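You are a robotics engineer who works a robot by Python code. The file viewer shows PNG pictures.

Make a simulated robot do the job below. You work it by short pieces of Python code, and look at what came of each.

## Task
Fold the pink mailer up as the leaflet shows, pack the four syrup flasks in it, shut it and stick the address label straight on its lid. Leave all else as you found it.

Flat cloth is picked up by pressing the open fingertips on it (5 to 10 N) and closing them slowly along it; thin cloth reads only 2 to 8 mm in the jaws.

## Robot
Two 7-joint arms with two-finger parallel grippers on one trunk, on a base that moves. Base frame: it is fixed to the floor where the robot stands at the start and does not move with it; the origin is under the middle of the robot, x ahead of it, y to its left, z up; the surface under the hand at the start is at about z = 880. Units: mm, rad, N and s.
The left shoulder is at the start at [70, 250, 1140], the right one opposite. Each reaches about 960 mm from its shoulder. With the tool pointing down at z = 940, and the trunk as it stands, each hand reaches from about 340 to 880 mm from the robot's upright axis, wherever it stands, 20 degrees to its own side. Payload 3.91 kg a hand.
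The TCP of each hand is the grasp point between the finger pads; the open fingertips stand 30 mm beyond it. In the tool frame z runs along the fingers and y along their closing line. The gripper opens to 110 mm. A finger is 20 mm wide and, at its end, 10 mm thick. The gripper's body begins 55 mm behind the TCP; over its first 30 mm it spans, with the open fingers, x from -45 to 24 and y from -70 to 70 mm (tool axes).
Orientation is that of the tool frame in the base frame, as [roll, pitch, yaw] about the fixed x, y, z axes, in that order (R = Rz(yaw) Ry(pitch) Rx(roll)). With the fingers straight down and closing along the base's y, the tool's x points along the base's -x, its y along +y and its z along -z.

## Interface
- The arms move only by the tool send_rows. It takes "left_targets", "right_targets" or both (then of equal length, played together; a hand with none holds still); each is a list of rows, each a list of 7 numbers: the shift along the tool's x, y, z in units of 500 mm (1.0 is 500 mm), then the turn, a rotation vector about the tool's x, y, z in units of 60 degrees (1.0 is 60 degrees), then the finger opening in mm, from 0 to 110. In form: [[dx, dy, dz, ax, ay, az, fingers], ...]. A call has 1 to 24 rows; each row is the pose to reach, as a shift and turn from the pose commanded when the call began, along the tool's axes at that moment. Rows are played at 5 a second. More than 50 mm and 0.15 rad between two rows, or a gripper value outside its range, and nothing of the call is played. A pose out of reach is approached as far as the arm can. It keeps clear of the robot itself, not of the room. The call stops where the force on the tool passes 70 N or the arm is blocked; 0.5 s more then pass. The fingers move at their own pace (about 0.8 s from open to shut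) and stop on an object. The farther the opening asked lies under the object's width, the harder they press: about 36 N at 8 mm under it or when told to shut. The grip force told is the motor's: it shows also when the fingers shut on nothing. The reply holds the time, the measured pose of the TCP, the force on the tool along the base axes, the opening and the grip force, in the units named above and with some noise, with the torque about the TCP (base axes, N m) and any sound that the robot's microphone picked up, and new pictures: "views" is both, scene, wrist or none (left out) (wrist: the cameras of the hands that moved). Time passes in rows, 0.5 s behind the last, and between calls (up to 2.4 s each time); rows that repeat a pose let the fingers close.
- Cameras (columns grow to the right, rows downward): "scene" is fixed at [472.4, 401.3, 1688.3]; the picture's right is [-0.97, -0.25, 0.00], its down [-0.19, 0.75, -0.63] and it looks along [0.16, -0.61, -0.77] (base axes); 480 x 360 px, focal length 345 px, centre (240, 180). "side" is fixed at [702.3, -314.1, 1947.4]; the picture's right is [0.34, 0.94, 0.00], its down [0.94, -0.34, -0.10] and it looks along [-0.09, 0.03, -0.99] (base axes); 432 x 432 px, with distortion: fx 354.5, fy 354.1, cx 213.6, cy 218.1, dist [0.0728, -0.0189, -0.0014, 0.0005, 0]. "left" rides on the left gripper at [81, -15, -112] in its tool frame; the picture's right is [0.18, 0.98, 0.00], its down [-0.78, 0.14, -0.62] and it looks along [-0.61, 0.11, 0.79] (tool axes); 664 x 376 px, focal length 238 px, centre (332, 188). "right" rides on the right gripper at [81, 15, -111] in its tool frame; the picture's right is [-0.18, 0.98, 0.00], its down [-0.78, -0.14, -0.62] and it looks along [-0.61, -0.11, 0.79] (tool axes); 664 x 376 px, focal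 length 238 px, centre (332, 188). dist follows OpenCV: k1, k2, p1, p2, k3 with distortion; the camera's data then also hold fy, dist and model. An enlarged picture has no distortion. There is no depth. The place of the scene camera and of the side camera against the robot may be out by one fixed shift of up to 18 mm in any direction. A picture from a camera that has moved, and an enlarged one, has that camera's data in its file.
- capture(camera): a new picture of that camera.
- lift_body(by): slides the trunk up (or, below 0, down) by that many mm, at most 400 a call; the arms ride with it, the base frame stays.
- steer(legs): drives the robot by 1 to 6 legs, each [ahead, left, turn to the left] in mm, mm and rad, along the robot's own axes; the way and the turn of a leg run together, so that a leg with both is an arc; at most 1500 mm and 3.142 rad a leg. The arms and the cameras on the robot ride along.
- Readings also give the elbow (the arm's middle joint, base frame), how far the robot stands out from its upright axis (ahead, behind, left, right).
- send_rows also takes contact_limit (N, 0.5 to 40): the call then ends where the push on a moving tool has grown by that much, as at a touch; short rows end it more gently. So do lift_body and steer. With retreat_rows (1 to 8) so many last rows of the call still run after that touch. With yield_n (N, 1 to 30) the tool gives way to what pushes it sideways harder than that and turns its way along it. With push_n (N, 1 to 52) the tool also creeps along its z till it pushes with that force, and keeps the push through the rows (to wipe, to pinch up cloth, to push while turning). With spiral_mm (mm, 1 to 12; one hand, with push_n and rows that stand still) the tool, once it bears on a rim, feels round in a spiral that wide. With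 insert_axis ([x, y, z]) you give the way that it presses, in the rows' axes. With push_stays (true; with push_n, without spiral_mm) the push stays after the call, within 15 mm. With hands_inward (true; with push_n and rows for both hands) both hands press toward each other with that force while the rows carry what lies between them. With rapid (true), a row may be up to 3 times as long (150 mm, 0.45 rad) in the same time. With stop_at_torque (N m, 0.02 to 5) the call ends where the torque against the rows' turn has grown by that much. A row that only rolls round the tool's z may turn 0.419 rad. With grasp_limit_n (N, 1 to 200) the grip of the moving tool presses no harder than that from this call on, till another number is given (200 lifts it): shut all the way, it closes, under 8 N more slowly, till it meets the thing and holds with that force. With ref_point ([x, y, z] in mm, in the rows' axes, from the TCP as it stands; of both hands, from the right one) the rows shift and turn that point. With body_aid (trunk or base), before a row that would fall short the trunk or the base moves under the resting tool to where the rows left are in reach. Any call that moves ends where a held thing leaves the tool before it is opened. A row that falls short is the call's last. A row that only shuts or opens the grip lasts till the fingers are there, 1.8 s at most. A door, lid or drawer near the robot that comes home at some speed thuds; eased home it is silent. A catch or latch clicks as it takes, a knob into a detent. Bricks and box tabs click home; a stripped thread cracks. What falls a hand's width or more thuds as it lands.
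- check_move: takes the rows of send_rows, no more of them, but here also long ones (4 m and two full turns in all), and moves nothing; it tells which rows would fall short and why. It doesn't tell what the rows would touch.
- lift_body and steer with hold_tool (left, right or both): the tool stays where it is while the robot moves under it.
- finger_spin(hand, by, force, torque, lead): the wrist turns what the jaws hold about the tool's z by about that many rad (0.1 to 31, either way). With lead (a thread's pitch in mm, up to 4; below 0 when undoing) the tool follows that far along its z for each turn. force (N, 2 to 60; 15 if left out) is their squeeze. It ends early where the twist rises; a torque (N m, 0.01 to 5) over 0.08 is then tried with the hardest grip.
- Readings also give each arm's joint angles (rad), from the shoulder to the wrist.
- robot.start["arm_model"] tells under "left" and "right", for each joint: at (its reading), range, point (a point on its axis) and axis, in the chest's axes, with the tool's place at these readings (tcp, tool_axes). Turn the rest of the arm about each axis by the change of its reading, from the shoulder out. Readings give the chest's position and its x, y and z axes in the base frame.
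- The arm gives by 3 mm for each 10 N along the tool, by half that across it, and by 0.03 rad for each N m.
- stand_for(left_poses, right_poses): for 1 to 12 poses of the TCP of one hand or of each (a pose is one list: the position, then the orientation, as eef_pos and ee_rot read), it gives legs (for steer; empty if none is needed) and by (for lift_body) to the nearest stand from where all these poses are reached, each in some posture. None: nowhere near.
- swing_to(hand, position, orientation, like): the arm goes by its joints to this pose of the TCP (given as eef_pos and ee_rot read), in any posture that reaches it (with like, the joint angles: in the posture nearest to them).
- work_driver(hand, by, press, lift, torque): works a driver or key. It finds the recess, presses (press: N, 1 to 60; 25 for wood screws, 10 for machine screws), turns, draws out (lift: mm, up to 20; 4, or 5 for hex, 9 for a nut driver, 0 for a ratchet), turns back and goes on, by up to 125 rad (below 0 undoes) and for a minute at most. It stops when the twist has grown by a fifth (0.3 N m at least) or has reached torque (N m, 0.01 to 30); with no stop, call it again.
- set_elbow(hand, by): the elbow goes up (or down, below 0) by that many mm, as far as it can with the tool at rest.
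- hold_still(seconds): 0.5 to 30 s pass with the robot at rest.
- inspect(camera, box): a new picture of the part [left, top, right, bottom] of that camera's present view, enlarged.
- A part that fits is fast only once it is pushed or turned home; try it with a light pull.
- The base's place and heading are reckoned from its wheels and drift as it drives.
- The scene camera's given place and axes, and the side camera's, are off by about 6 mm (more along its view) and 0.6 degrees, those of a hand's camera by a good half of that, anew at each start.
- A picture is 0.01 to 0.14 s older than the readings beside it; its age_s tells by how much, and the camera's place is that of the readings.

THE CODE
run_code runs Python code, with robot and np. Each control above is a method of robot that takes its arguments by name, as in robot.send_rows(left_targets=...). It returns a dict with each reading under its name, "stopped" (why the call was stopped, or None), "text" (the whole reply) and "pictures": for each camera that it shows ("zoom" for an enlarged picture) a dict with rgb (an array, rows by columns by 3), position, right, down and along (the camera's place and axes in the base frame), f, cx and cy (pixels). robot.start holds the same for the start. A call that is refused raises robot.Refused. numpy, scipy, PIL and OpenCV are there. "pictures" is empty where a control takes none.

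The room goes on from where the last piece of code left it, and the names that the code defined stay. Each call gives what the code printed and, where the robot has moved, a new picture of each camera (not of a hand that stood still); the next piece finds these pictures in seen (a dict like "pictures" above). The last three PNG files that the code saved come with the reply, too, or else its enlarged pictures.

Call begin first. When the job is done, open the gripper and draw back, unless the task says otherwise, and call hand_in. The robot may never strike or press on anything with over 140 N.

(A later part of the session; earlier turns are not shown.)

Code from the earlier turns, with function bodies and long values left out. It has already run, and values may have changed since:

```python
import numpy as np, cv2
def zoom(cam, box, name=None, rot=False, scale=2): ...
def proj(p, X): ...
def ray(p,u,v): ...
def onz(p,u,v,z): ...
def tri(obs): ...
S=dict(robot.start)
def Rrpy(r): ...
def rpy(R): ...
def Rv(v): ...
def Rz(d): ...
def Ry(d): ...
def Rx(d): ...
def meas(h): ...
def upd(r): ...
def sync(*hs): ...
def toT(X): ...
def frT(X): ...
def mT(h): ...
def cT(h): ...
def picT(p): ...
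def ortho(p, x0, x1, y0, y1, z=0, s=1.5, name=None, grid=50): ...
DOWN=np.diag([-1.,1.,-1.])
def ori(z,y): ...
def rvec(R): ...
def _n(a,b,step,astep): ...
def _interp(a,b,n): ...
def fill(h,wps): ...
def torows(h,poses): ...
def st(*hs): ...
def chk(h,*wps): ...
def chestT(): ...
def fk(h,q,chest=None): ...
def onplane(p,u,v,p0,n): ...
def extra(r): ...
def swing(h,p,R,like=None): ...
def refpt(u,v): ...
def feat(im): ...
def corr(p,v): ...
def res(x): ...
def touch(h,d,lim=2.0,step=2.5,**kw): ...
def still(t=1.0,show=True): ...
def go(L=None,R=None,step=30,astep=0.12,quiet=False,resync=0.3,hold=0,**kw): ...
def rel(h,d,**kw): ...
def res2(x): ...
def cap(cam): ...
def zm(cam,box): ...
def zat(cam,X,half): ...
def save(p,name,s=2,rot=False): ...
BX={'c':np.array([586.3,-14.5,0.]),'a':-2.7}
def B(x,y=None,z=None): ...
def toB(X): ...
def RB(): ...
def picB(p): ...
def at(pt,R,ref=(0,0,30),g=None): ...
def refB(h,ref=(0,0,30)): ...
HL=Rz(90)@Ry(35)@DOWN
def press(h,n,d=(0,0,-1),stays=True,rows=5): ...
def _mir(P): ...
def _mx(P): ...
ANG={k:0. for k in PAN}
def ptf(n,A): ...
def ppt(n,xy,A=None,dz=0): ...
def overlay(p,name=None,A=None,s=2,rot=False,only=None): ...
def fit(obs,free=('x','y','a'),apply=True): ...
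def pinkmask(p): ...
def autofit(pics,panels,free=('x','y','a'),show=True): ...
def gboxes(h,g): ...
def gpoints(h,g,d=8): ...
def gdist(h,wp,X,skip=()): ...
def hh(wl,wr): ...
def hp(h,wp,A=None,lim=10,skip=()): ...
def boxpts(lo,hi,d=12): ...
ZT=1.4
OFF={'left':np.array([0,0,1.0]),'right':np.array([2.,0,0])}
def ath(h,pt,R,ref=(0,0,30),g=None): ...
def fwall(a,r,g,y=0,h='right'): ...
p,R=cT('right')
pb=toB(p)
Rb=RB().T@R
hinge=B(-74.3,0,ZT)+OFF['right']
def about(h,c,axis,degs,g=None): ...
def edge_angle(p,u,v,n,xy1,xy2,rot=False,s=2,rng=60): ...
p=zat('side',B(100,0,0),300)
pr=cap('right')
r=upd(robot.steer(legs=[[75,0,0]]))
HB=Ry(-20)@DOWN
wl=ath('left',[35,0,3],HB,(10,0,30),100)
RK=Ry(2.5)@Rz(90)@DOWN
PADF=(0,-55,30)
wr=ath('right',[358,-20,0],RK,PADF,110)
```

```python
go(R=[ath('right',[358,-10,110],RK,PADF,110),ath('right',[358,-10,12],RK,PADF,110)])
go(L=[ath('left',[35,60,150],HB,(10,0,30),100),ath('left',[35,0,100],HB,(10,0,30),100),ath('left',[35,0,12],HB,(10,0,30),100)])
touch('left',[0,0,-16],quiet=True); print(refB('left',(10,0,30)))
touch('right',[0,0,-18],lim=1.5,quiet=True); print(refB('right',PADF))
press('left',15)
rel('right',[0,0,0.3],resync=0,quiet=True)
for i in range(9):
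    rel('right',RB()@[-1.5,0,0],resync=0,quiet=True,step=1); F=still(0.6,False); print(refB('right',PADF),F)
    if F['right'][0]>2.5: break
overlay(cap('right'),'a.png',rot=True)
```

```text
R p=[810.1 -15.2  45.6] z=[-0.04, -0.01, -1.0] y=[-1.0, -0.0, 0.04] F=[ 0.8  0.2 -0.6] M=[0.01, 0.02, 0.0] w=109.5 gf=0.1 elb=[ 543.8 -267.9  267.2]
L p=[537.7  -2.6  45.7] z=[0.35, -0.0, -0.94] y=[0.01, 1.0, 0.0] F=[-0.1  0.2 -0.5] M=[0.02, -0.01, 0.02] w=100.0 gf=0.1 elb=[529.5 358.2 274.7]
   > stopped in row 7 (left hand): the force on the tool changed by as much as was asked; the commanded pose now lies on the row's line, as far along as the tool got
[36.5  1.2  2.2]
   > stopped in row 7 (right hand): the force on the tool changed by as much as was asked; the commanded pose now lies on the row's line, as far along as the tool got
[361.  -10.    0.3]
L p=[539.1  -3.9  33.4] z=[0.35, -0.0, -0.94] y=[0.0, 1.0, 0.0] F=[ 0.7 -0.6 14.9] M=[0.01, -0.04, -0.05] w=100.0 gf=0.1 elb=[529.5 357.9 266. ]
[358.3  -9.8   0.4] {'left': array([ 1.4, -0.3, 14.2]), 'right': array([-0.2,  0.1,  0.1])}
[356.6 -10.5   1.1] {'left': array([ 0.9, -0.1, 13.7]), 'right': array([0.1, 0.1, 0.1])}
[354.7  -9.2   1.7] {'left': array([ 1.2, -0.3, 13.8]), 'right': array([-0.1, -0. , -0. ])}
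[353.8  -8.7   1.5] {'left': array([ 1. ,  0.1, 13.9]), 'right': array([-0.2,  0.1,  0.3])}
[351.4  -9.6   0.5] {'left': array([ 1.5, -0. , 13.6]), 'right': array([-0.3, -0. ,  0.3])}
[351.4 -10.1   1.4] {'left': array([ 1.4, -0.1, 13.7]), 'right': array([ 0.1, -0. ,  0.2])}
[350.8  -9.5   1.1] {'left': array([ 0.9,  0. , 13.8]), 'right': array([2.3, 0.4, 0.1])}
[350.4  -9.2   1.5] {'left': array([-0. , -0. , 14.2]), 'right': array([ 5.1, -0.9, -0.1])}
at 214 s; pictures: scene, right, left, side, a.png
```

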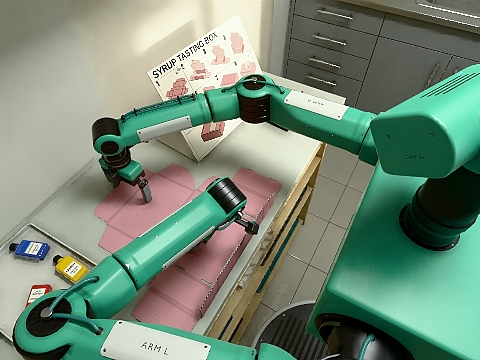

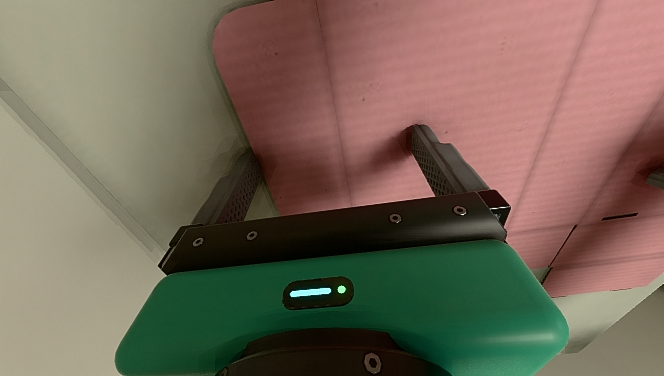

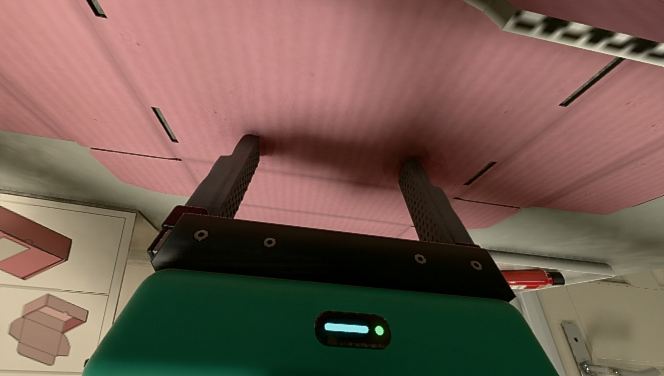

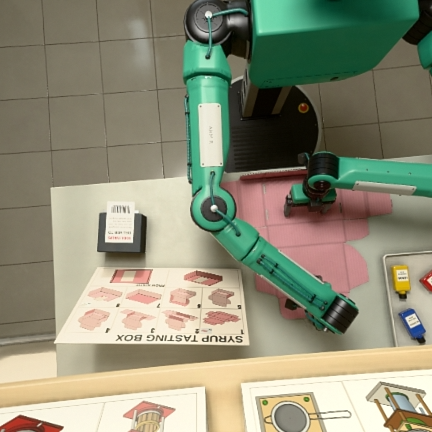

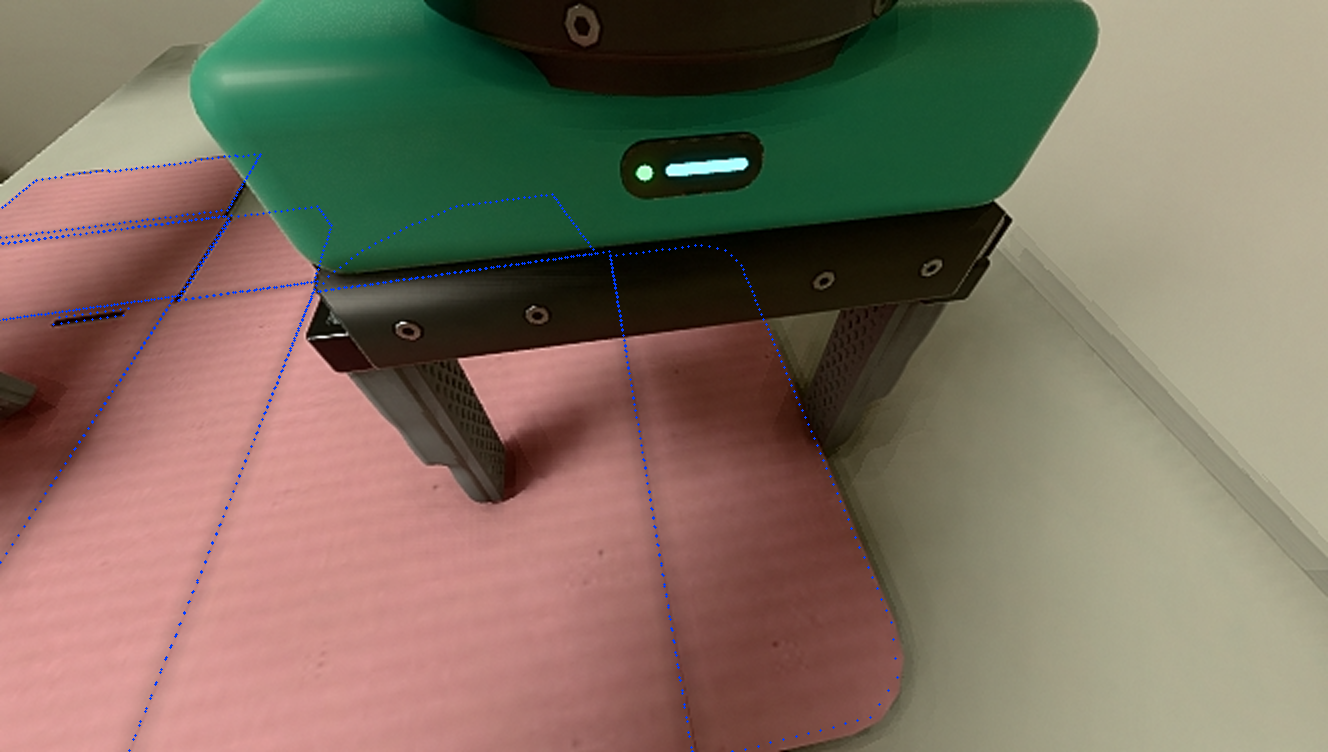

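```python
pc,Rc=cT('right'); c0=toB(pc+Rc@np.array(PADF)); print(c0)
def edgeK(th,l=None,t=None):
    A=dict(ANG,K=th,lid=0.75*th if l is None else l,tuck=0.25*th if t is None else t); return ppt('tuck',[350.5,-10],A)
dc=c0-edgeK(0); print(dc)
def stepK(e,b,d=0):
    u=e-np.array([74.3,-10,ZT]); u/=np.linalg.norm(u)
    go(R=at(e+np.array([0,0,dc[2]])+u*(dc[0]+d),Ry(b)@Rz(90)@DOWN,PADF,110),resync=0,quiet=True,step=5,astep=.05)
    F=still(0.8,False); f=-F['right']; print(e,refB('right',PADF),'radial',round(f@u,2),'perp',round(f@np.array([-u[2],0,u[0]]),2),F['left'])
for th,b in[(1,2.5),(2.5,2.5),(5,4),(8,6)]: stepK(edgeK(th),b)
ANG.update(K=8,lid=6,tuck=2)
overlay(cap('right'),'a.png',rot=True)
```

```text
[347.3  -9.8   0.5]
[-3.2  0.2 -0.9]
[350.4 -10.    9.2] [350.1  -9.4   9.2] radial -4.62 perp 0.25 [ 0.  -0.1 14.1]
[349.8 -10.   20.9] [346.9  -9.2  21.5] radial 0.08 perp 0.17 [ 0.5  2.5 16.5]
[347.6 -10.   40.3] [344.8  -7.4  39.2] radial 0.14 perp -0.13 [-0.1  2.2 16.5]
[343.1 -10.   63.3] [339.7  -9.1  63.5] radial 0.01 perp 0.03 [ 0.1  2.  16.3]
at 222 s; pictures: scene, right, side, a.png
```

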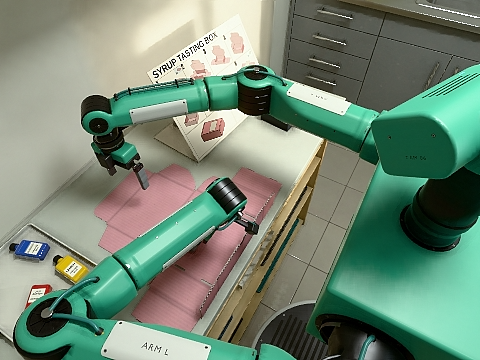

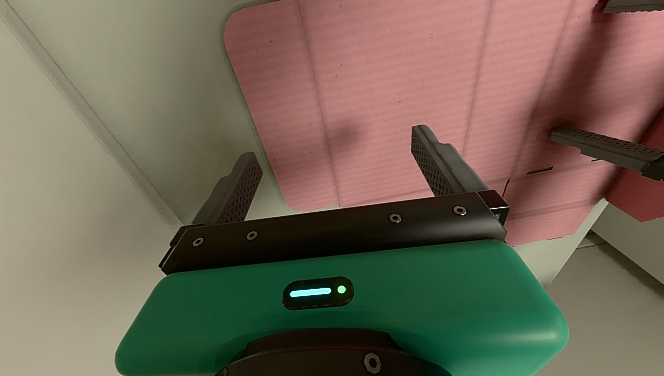

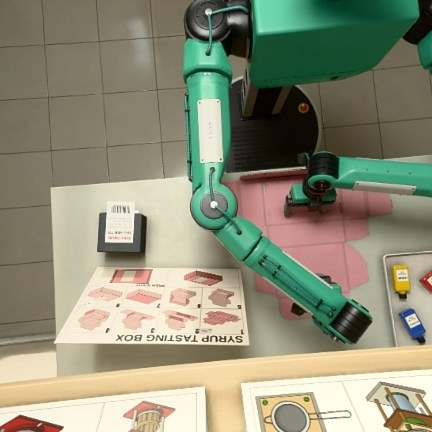

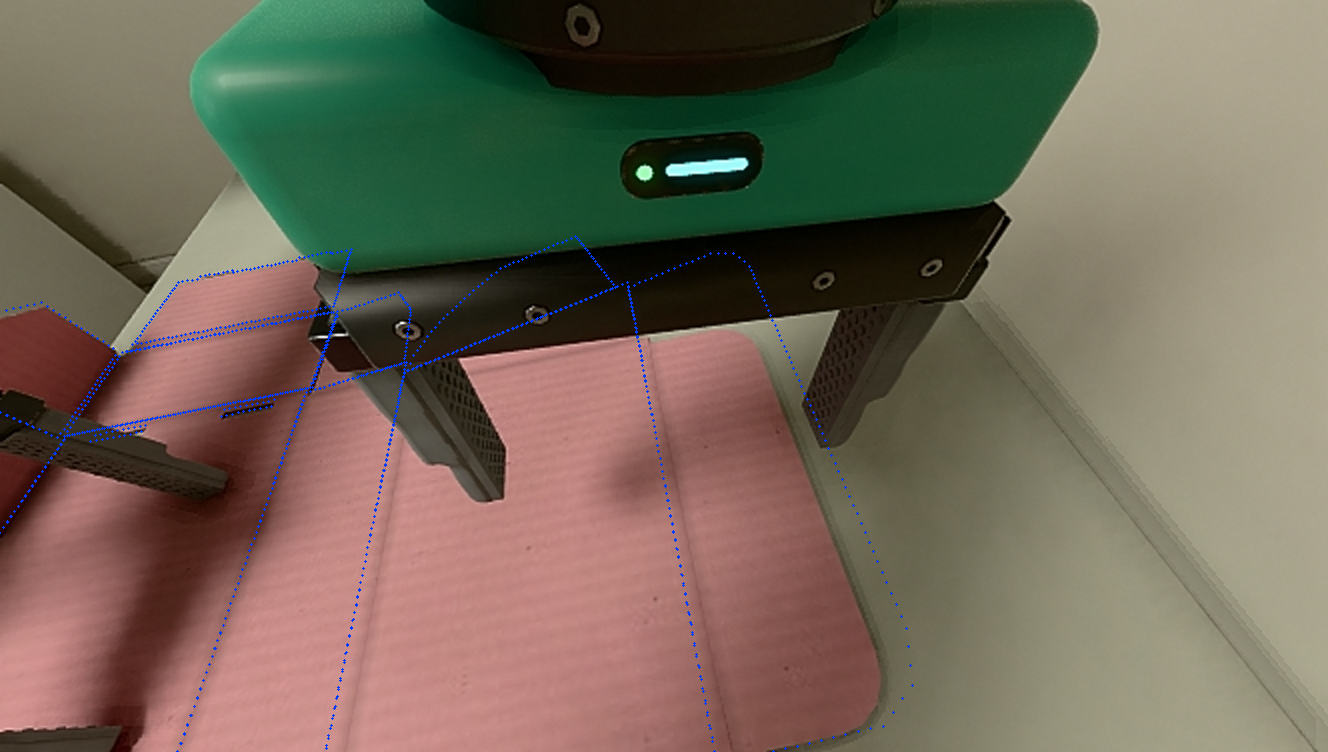

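```python
ANG.update(K=0,lid=0,tuck=0)
go(R=[ath('right',[356,-10,40],RK,PADF,110),ath('right',[356,-10,8],RK,PADF,110)],quiet=True)
touch('right',[0,0,-14],lim=1.5,quiet=True); print(refB('right',PADF))
press('left',15,rows=3)
rel('right',[0,0,-1.2],resync=0,quiet=True)
for i in range(9):
    rel('right',RB()@[-1.5,0,0],resync=0,quiet=True,step=1); F=still(0.6,False); print(refB('right',PADF),F)
    if F['right'][0]>4.5: break
save(zat('right',B(350,-20,0),14),'a.png',rot=True)
pc,Rc=cT('right'); c0=toB(pc+Rc@np.array(PADF)); print(c0)
go(R=(pc+[-0.3,0,7],Rc),resync=0,quiet=True,step=1.5); print(refB('right',PADF),still(0.5,False),S['chest position'])
save(zat('right',B(350,-20,6),14),'b.png',rot=True)
```

```text
> stopped in row 6 (right hand): the force on the tool changed by as much as was asked; the commanded pose now lies on the row's line, as far along as the tool got
[358.   -9.8   1.8]
L p=[538.9  -3.9  33.4] z=[0.35, 0.0, -0.94] y=[0.0, 1.0, 0.0] F=[ 0.2  1.8 16.1] M=[0.01, -0.04, -0.06] w=100.0 gf=0.0 elb=[529.4 357.5 267. ]
[356.6  -9.1   0.5] {'left': array([ 1.3, -0.1, 13.5]), 'right': array([2. , 0.5, 2.6])}
[356.   -8.8   1.7] {'left': array([ 1. ,  0.2, 13.7]), 'right': array([ 2. , -0.2,  2.2])}
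[352.8  -8.9   0.4] {'left': array([ 1.3, -0.2, 13.4]), 'right': array([1.8, 0.8, 2.4])}
[352.5  -8.6   1.6] {'left': array([ 0.9,  0.2, 13.8]), 'right': array([ 2.6, -0.3,  2.6])}
[352.4  -8.6   1.5] {'left': array([ 1.2,  0.2, 13.7]), 'right': array([ 2.7, -0.1,  3.7])}
[349.6  -9.6  -0.9] {'left': array([ 1.1,  0.3, 13.5]), 'right': array([ 3.6, -0.4,  4.1])}
[350.3  -9.4  -0.1] {'left': array([ 0.7, -0.6, 13.8]), 'right': array([5.6, 1.4, 3.6])}
[346.1 -10.    0.5]
[348.9 -10.4   6. ] {'left': array([-2.5,  1.6, 14.1]), 'right': array([ 5.6, -0.6, -0. ])} [222.5, 95.3, 1169.9]
at 236 s; pictures: scene, right, side, a.png, b.png
```

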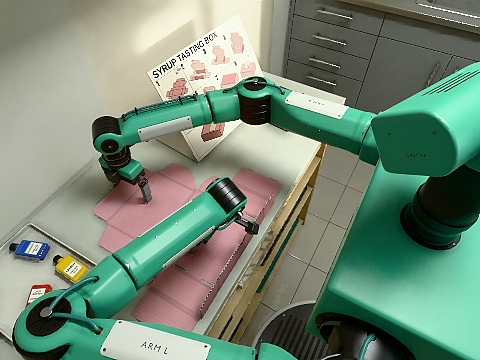

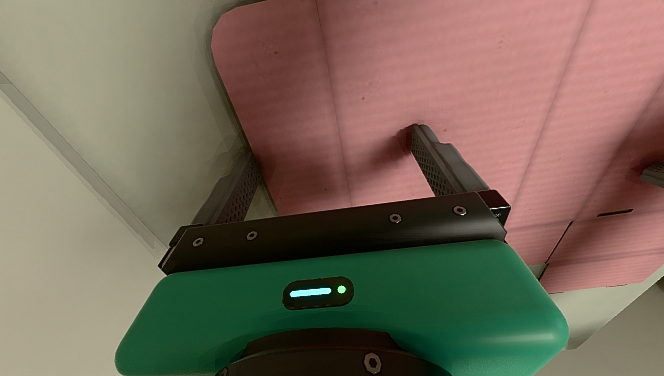

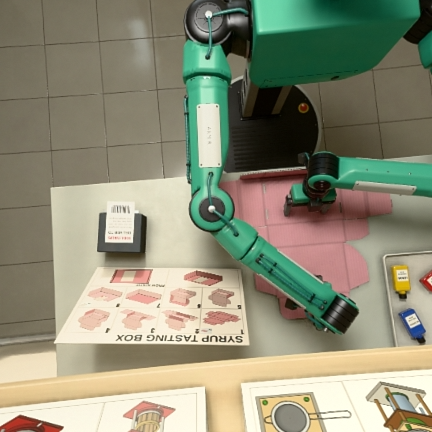

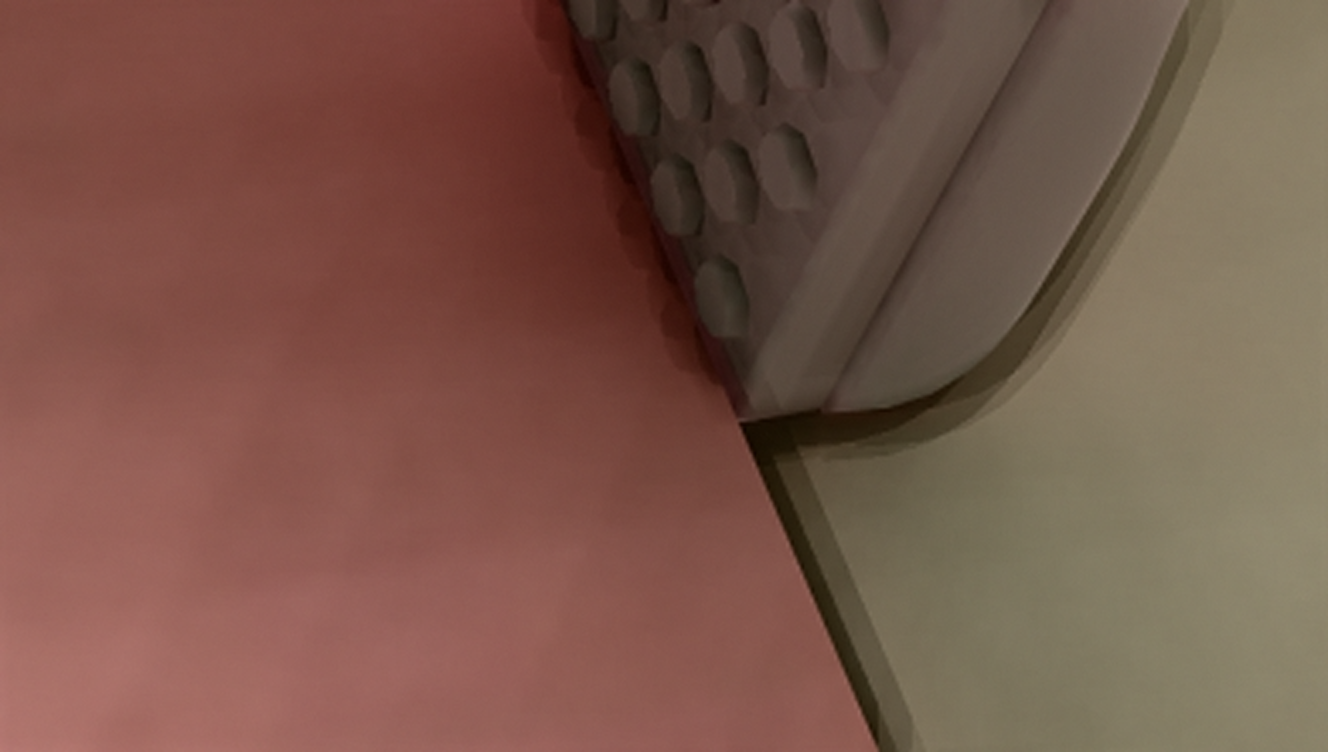

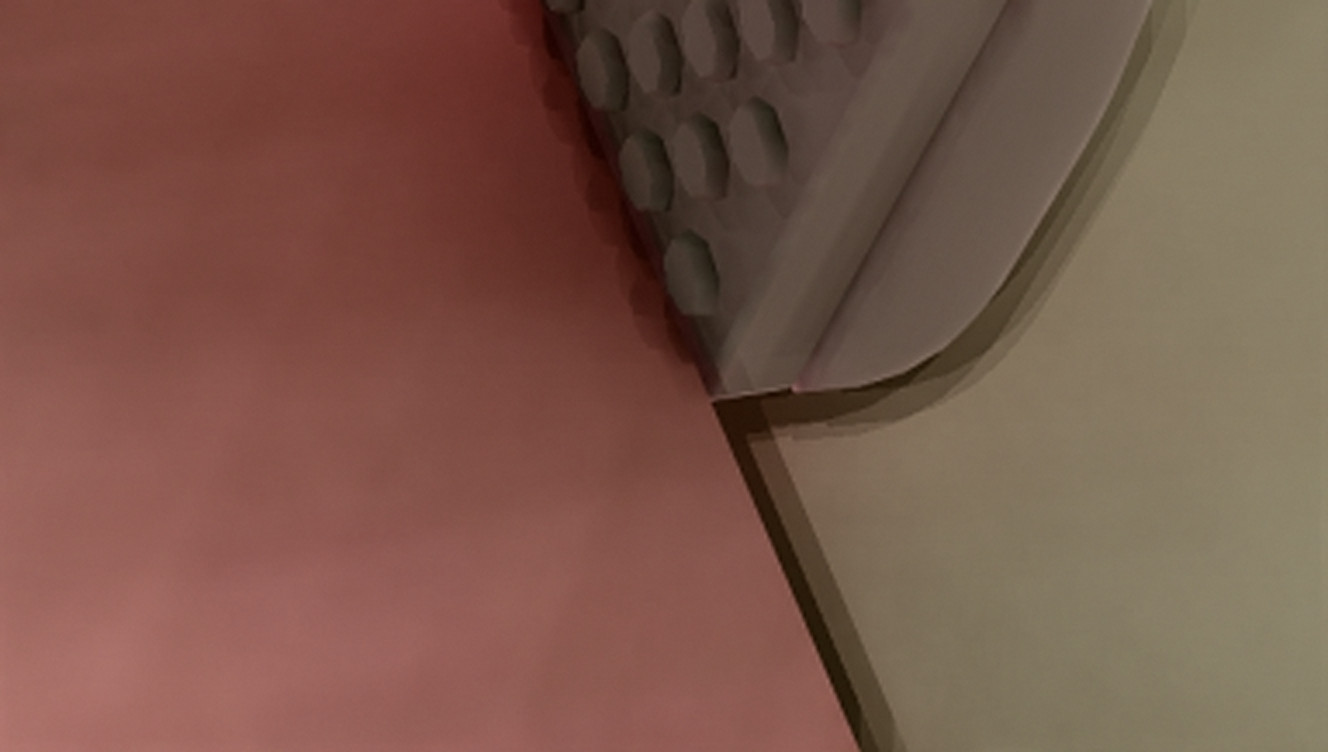

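```python
dc=c0-edgeK(0); print(dc)
def wK(e,b,d=0,g=110):
    u=e-np.array([74.3,-10,ZT]); u/=np.linalg.norm(u)
    return at(e+np.array([0,0,dc[2]])+u*(dc[0]+d),Ry(b)@Rz(90)@DOWN,(0,-g/2,30),g)
def repK():
    F=still(0.6,False); f=-F['right']; e=refB('right',PADF); u=e-np.array([74.3,e[1],ZT]); u/=np.linalg.norm(u)
    print(e,'radial',round(f@u,2),'perp',round(f@np.array([-u[2],0,u[0]]),2),F['left'],S['chest position'][2])
go(R=[wK(edgeK(th),2.5) for th in (1.3,2,3,4,5,6)],resync=0,quiet=True,step=4); repK()
ANG.update(K=6,lid=4.5,tuck=1.5)
overlay(cap('right'),'a.png',rot=True)
```

```text
[-4.4 -0.  -0.9]
[343.9 -10.2  44.6] radial -7.48 perp 0.47 [-3.4  1.9 14.2] 1169.9
at 239 s; pictures: scene, right, side, a.png
```

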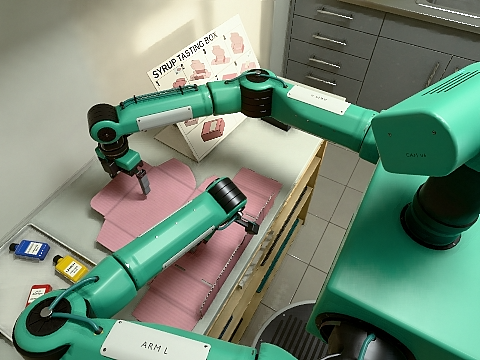

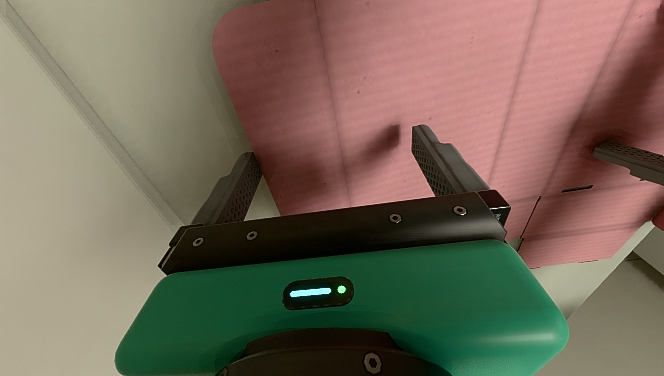

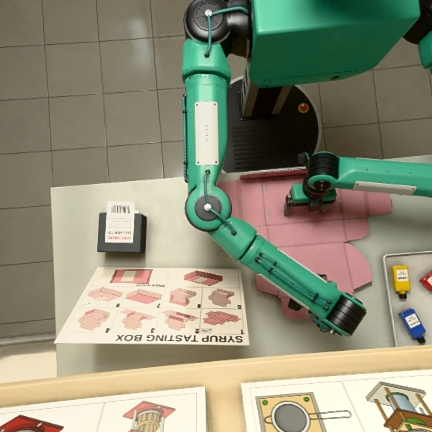

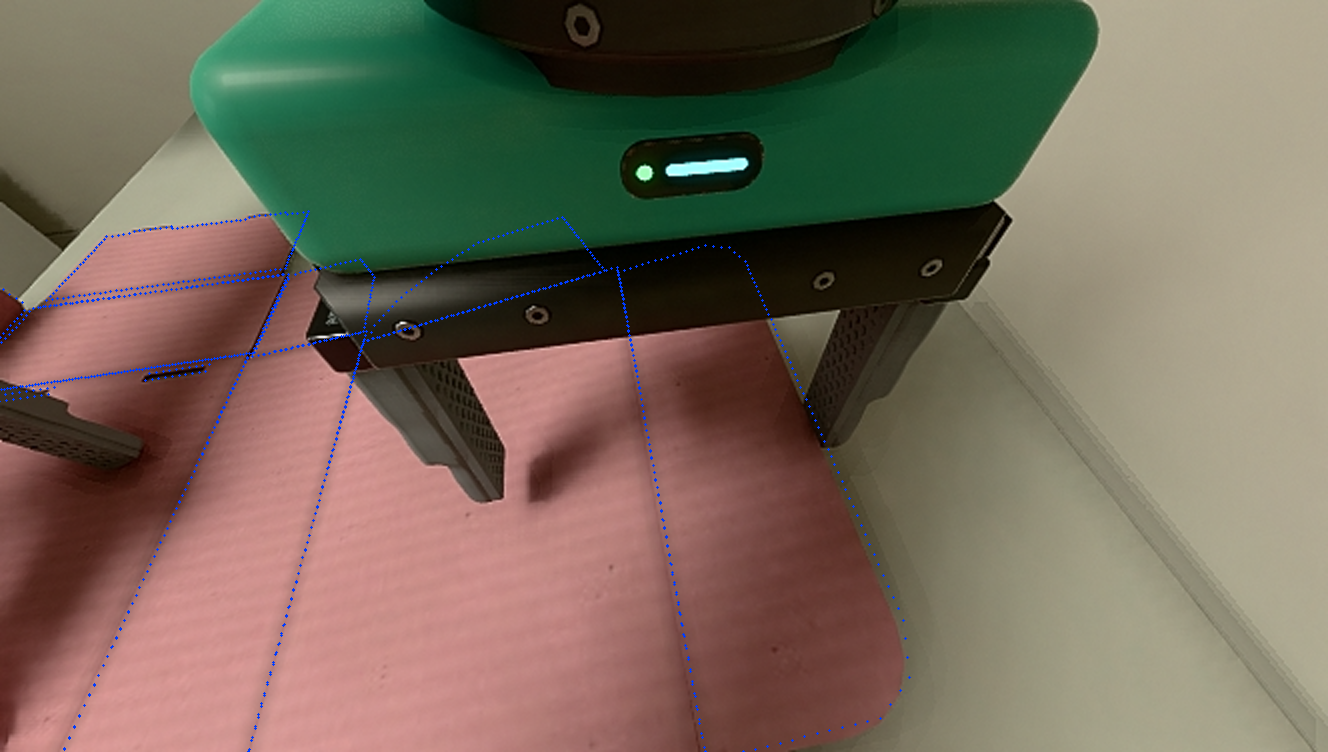

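```python
go(R=[wK(edgeK(th),2.5,d) for th,d in ((7,.2),(8,.4),(9,.5),(10,.6))],resync=0,quiet=True,step=4); repK()
go(R=[wK(edgeK(th),2.5,d) for th,d in ((11,.7),(12,.8),(13,.9),(14,1.0),(15,1.1))],resync=0,quiet=True,step=4); repK()
ANG.update(K=15,lid=11.25,tuck=3.75)
overlay(cap('right'),'a.png',rot=True)
overlay(zat('scene',B(200,0,60),160),'b.png')
```

```text
[337.2 -10.4  75.2] radial -6.32 perp 0.51 [-3.3  1.  14.1] 1169.9
[322.   -9.3 111.2] radial -0.12 perp 0.2 [-1.8  1.6 16.3] 1165.5
at 245 s; pictures: scene, right, side, a.png, b.png
```

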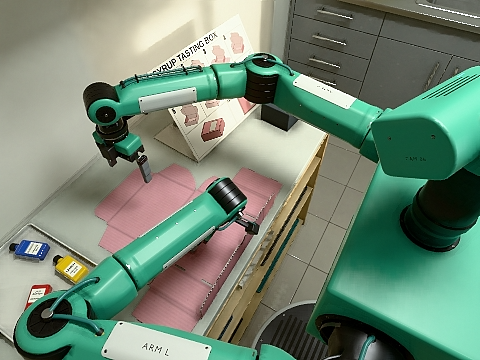

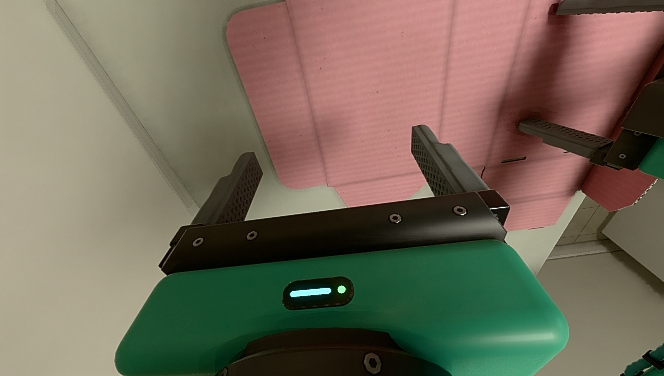

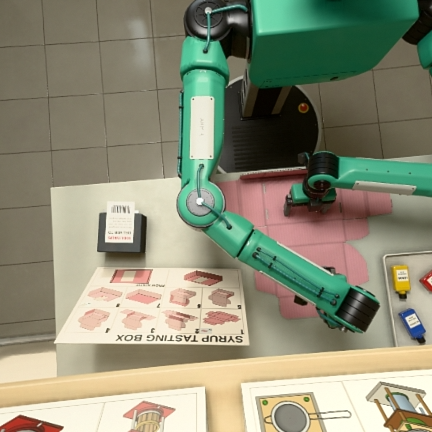

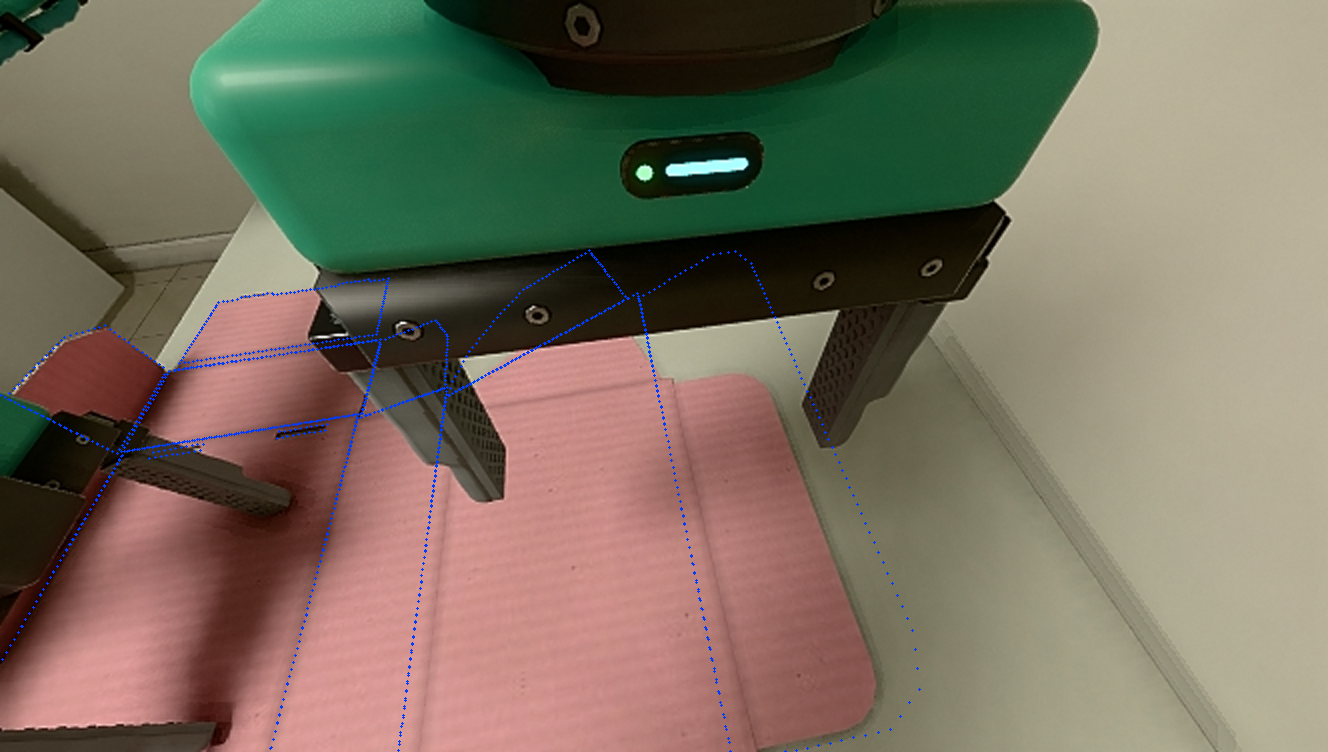

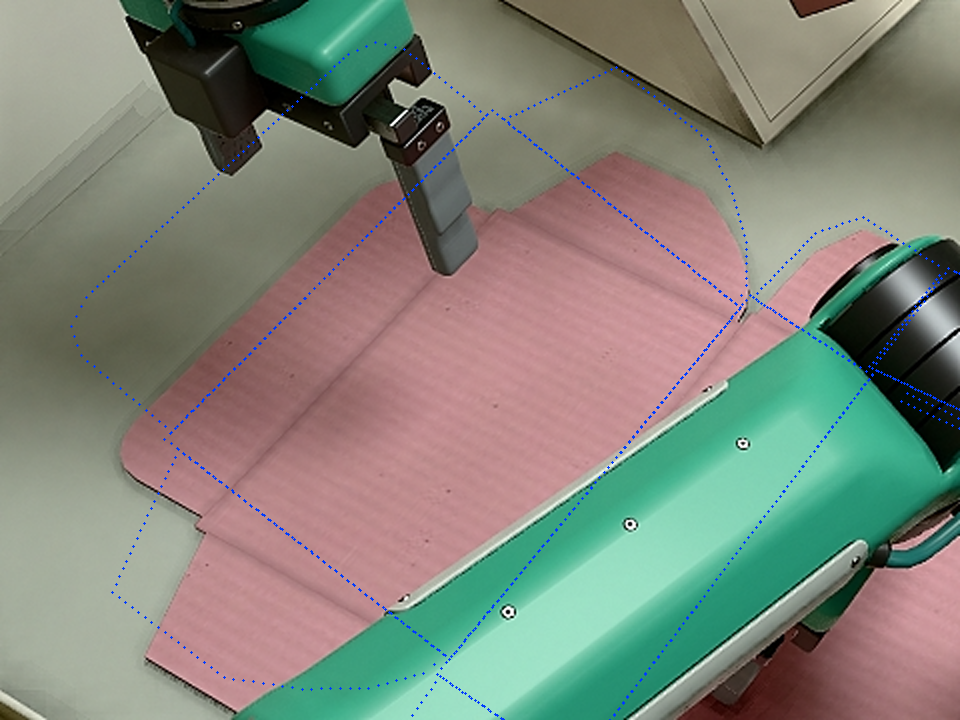

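```python
ANG.update(K=0,lid=0,tuck=0)
ps=zat('scene',B(310,40,0),90); pr=cap('right'); pd=zat('side',B(200,0,0),260)
autofit([ps,pr,pd],['wL','wR','tuck','eKL','iR','eKR','iL'],free=('x','y','a','K'))
overlay(ps,'a.png'); save(ps,'b.png')
```

```text
{'x': 501.84, 'y': -4.89, 'a': -0.22, 'K': 0.53} inliers 0.31
at 245 s; pictures: a.png, b.png
```

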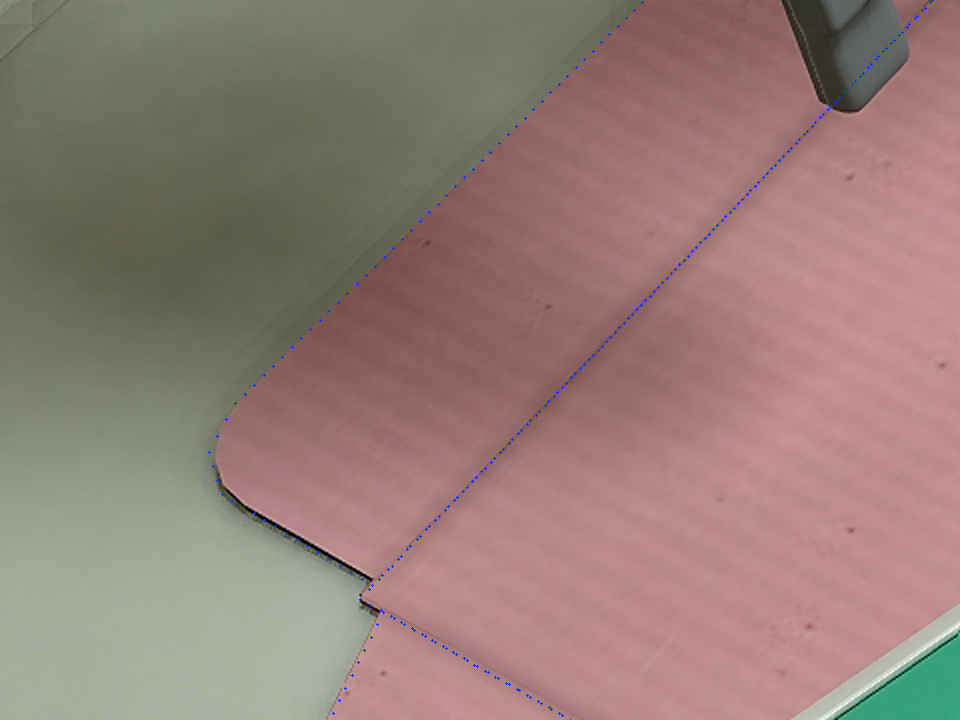

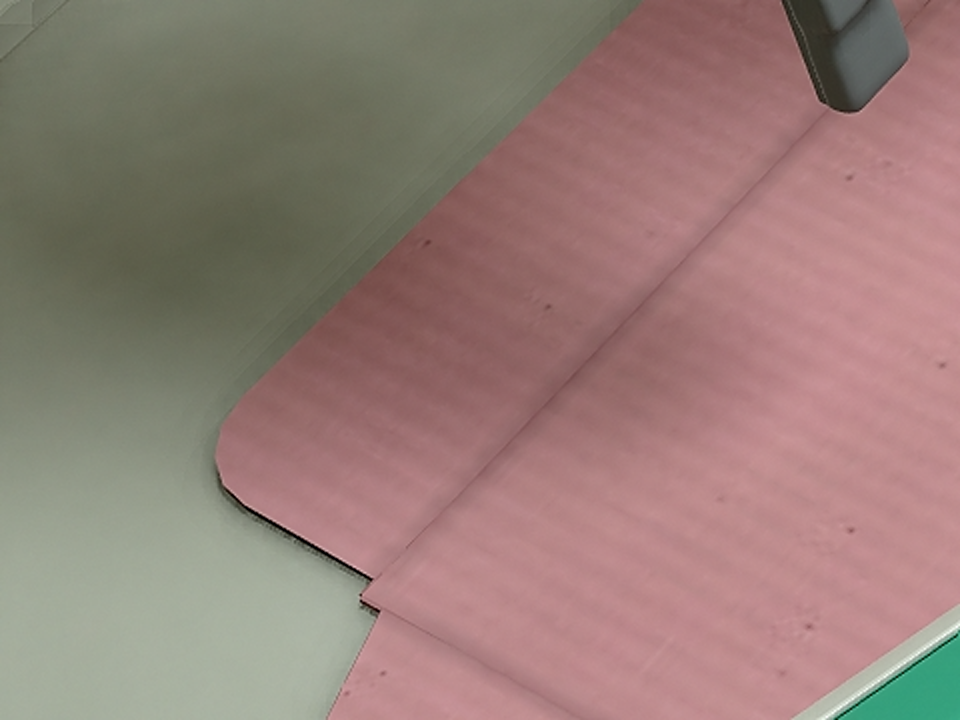

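```python
ANG.update(K=0,lid=0,tuck=0)
go(R=[ath('right',[355,-10,60],RK,PADF,110),ath('right',[355,-10,8],RK,PADF,110)],quiet=True)
touch('right',[0,0,-14],lim=1.5,quiet=True); print(refB('right',PADF))
press('left',20,rows=3)
rel('right',[0,0,-1.2],resync=0,quiet=True)
for i in range(9):
    rel('right',RB()@[-1.5,0,0],resync=0,quiet=True,step=1); F=still(0.5,False); print(refB('right',PADF),F)
    if F['right'][0]>6: break
pc,Rc=cT('right'); c0=toB(pc+Rc@np.array(PADF)); dc=c0-edgeK(0); print(dc,S['chest position'])
ths=[.3,.8,1.5,2.5,3.7,5,6.5,8,9.5,11,12.5,14,15.5,17,18.5,20,21.5,23,24.5,26]
go(R=[wK(edgeK(th),2.5,-0.14*th) for th in ths],resync=0,quiet=True,step=20); repK()
ANG.update(K=24,lid=21,tuck=8)
overlay(cap('right'),'a.png',rot=True)
overlay(zat('scene',B(200,0,100),160),'b.png')
```

```text
> stopped in row 4 (right hand): the force on the tool changed by as much as was asked; the commanded pose now lies on the row's line, as far along as the tool got
[357.5  -9.9  -0.1]
L p=[537.   -4.8  34.4] z=[0.35, -0.0, -0.94] y=[0.01, 1.0, -0.0] F=[-2.   2.  21.6] M=[0.07, 0.04, 0.01] w=99.8 gf=0.0 elb=[532.7 357.2 265.3]
[356.2  -9.5   0.9] {'left': array([-2. ,  1.9, 20.9]), 'right': array([1.1, 0.1, 1.1])}
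[354.   -9.1   0.4] {'left': array([-1.6,  1.9, 20.5]), 'right': array([ 1.1, -0.2,  1.2])}
[351.5  -9.5   0.4] {'left': array([-1.9,  2.3, 20.6]), 'right': array([ 1.2, -0.9,  1.5])}
[352.3  -8.9   0.4] {'left': array([-2.2,  1.7, 20.6]), 'right': array([2. , 0.4, 2.3])}
[351.   -7.8  -0.7] {'left': array([-2.2,  2. , 21.1]), 'right': array([3.8, 0.4, 1.1])}
[350.7  -7.9  -0.7] {'left': array([-3.3,  1.3, 18.9]), 'right': array([7.9, 1.7, 0.2])}
[-3.5  0.4 -2.9] [221.8, 96.4, 1164.8]
[271.9  -8.5 175.5] radial -0.26 perp 0.08 [-4.1  1.5 19.8] 1174.3
at 262 s; pictures: scene, right, side, a.png, b.png
```

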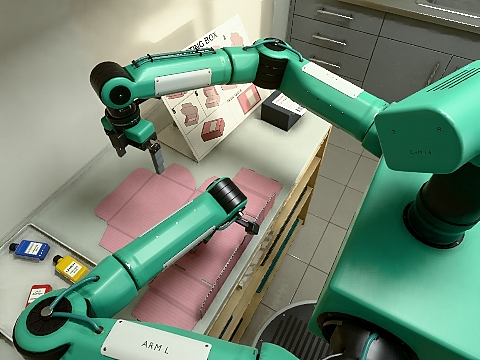

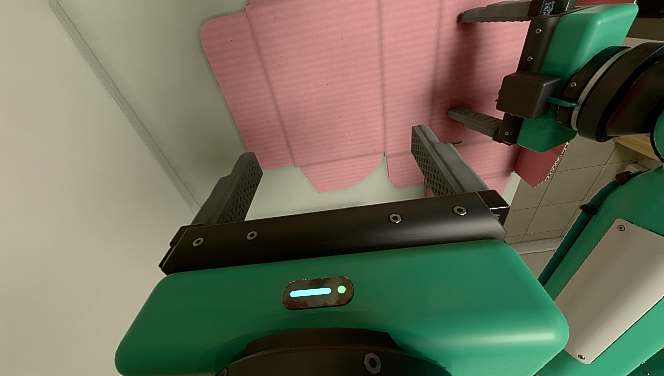

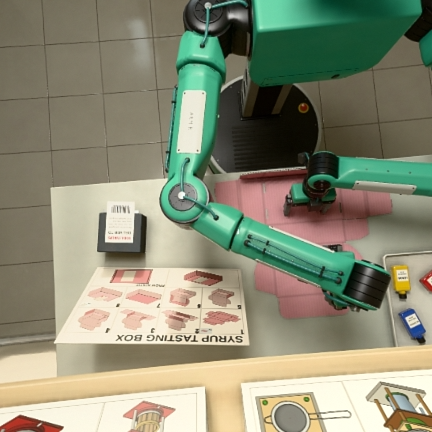

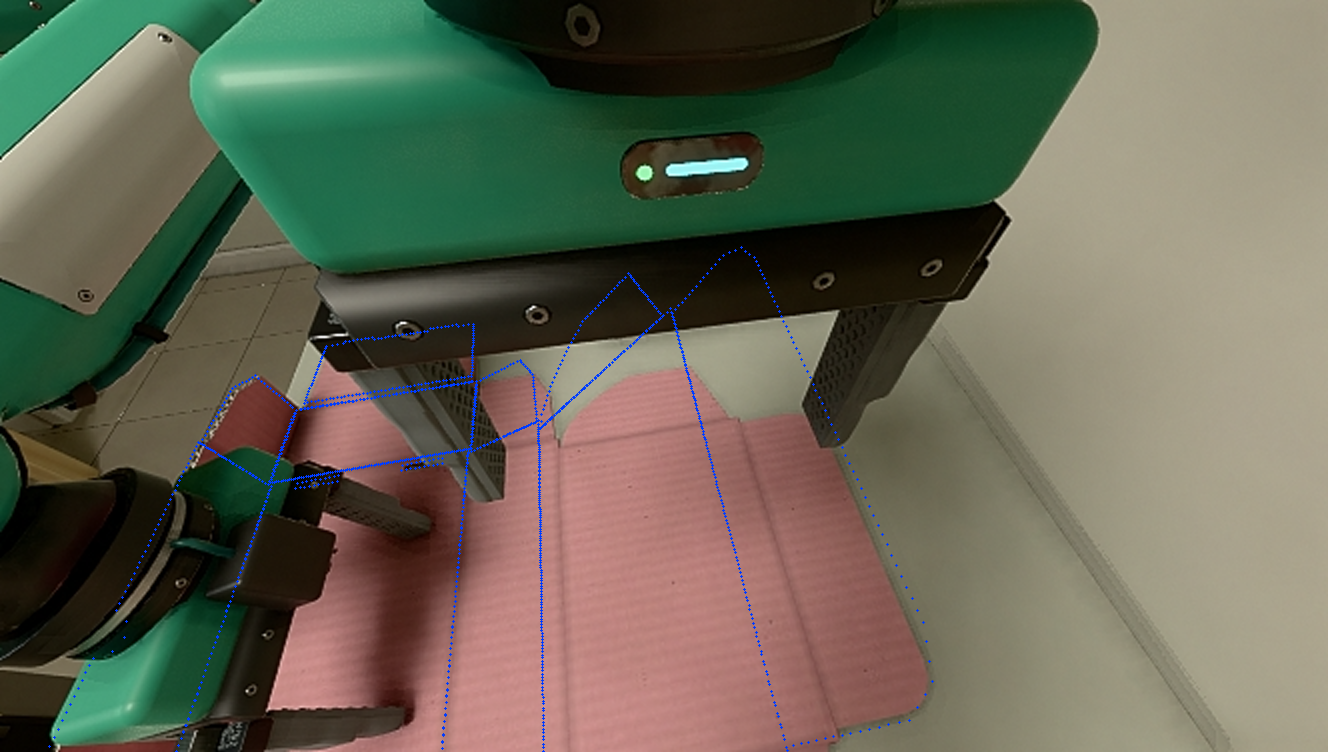

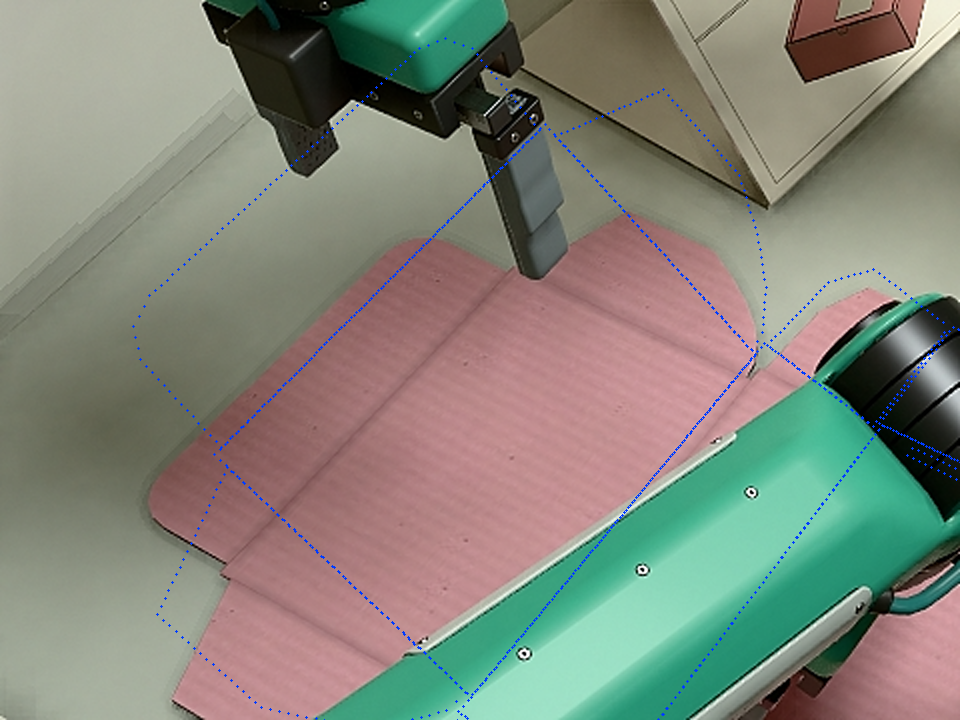

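```python
ANG.update(K=0,lid=0,tuck=0)
rel('left',[0,0,30],resync=0,quiet=True); sync('left')
go(L=[ath('left',[35,0,130],HB,(10,0,30),100),([520,260,220],HL,50)],quiet=True)
go(R=([600,-60,220],Rz(90)@DOWN,40),quiet=True)
r=upd(robot.steer(legs=[[-90,0,0]])); extra(r); sync(); print(toT([*S['robot x, y, heading'][:2],880]))
p=zat('side',B(100,0,0),300)
autofit([p],['base','eKL','eKR','wL','wR','tuck','iL','iR'])
go(R=[fwall(90,120,40),fwall(90,80,40)],hold=2)
pr=cap('right'); overlay(pr,'a.png',rot=True)
def wingR(phi): return Ry(90-phi)@Rz(90)@Ry(90)@DOWN
chk('right',fwall(90,33,0),fwall(50,33,0))
chk('left',ath('left',[215,200,125],wingR(15),g=50),ath('left',[215,85,125],wingR(15),g=50),ath('left',[74,85,160],wingR(90),g=50),ath('left',[-45,85,100],wingR(150),g=50))
```

```text
[-13.8  -1.7   0. ]
{'x': 502.17, 'y': -4.98, 'a': -0.38} inliers 0.77
R p=[431.8  -5.2 111.9] z=[0.01, 0.0, -1.0] y=[-1.0, 0.0, -0.01] F=[0.1 0.  0.2] M=[-0.0, -0.02, 0.02] w=40.6 gf=0.1 elb=[ 431.4 -377.1  282.6]
every row is in reach
every row is in reach
at 273 s; pictures: scene, right, left, side, a.png
```

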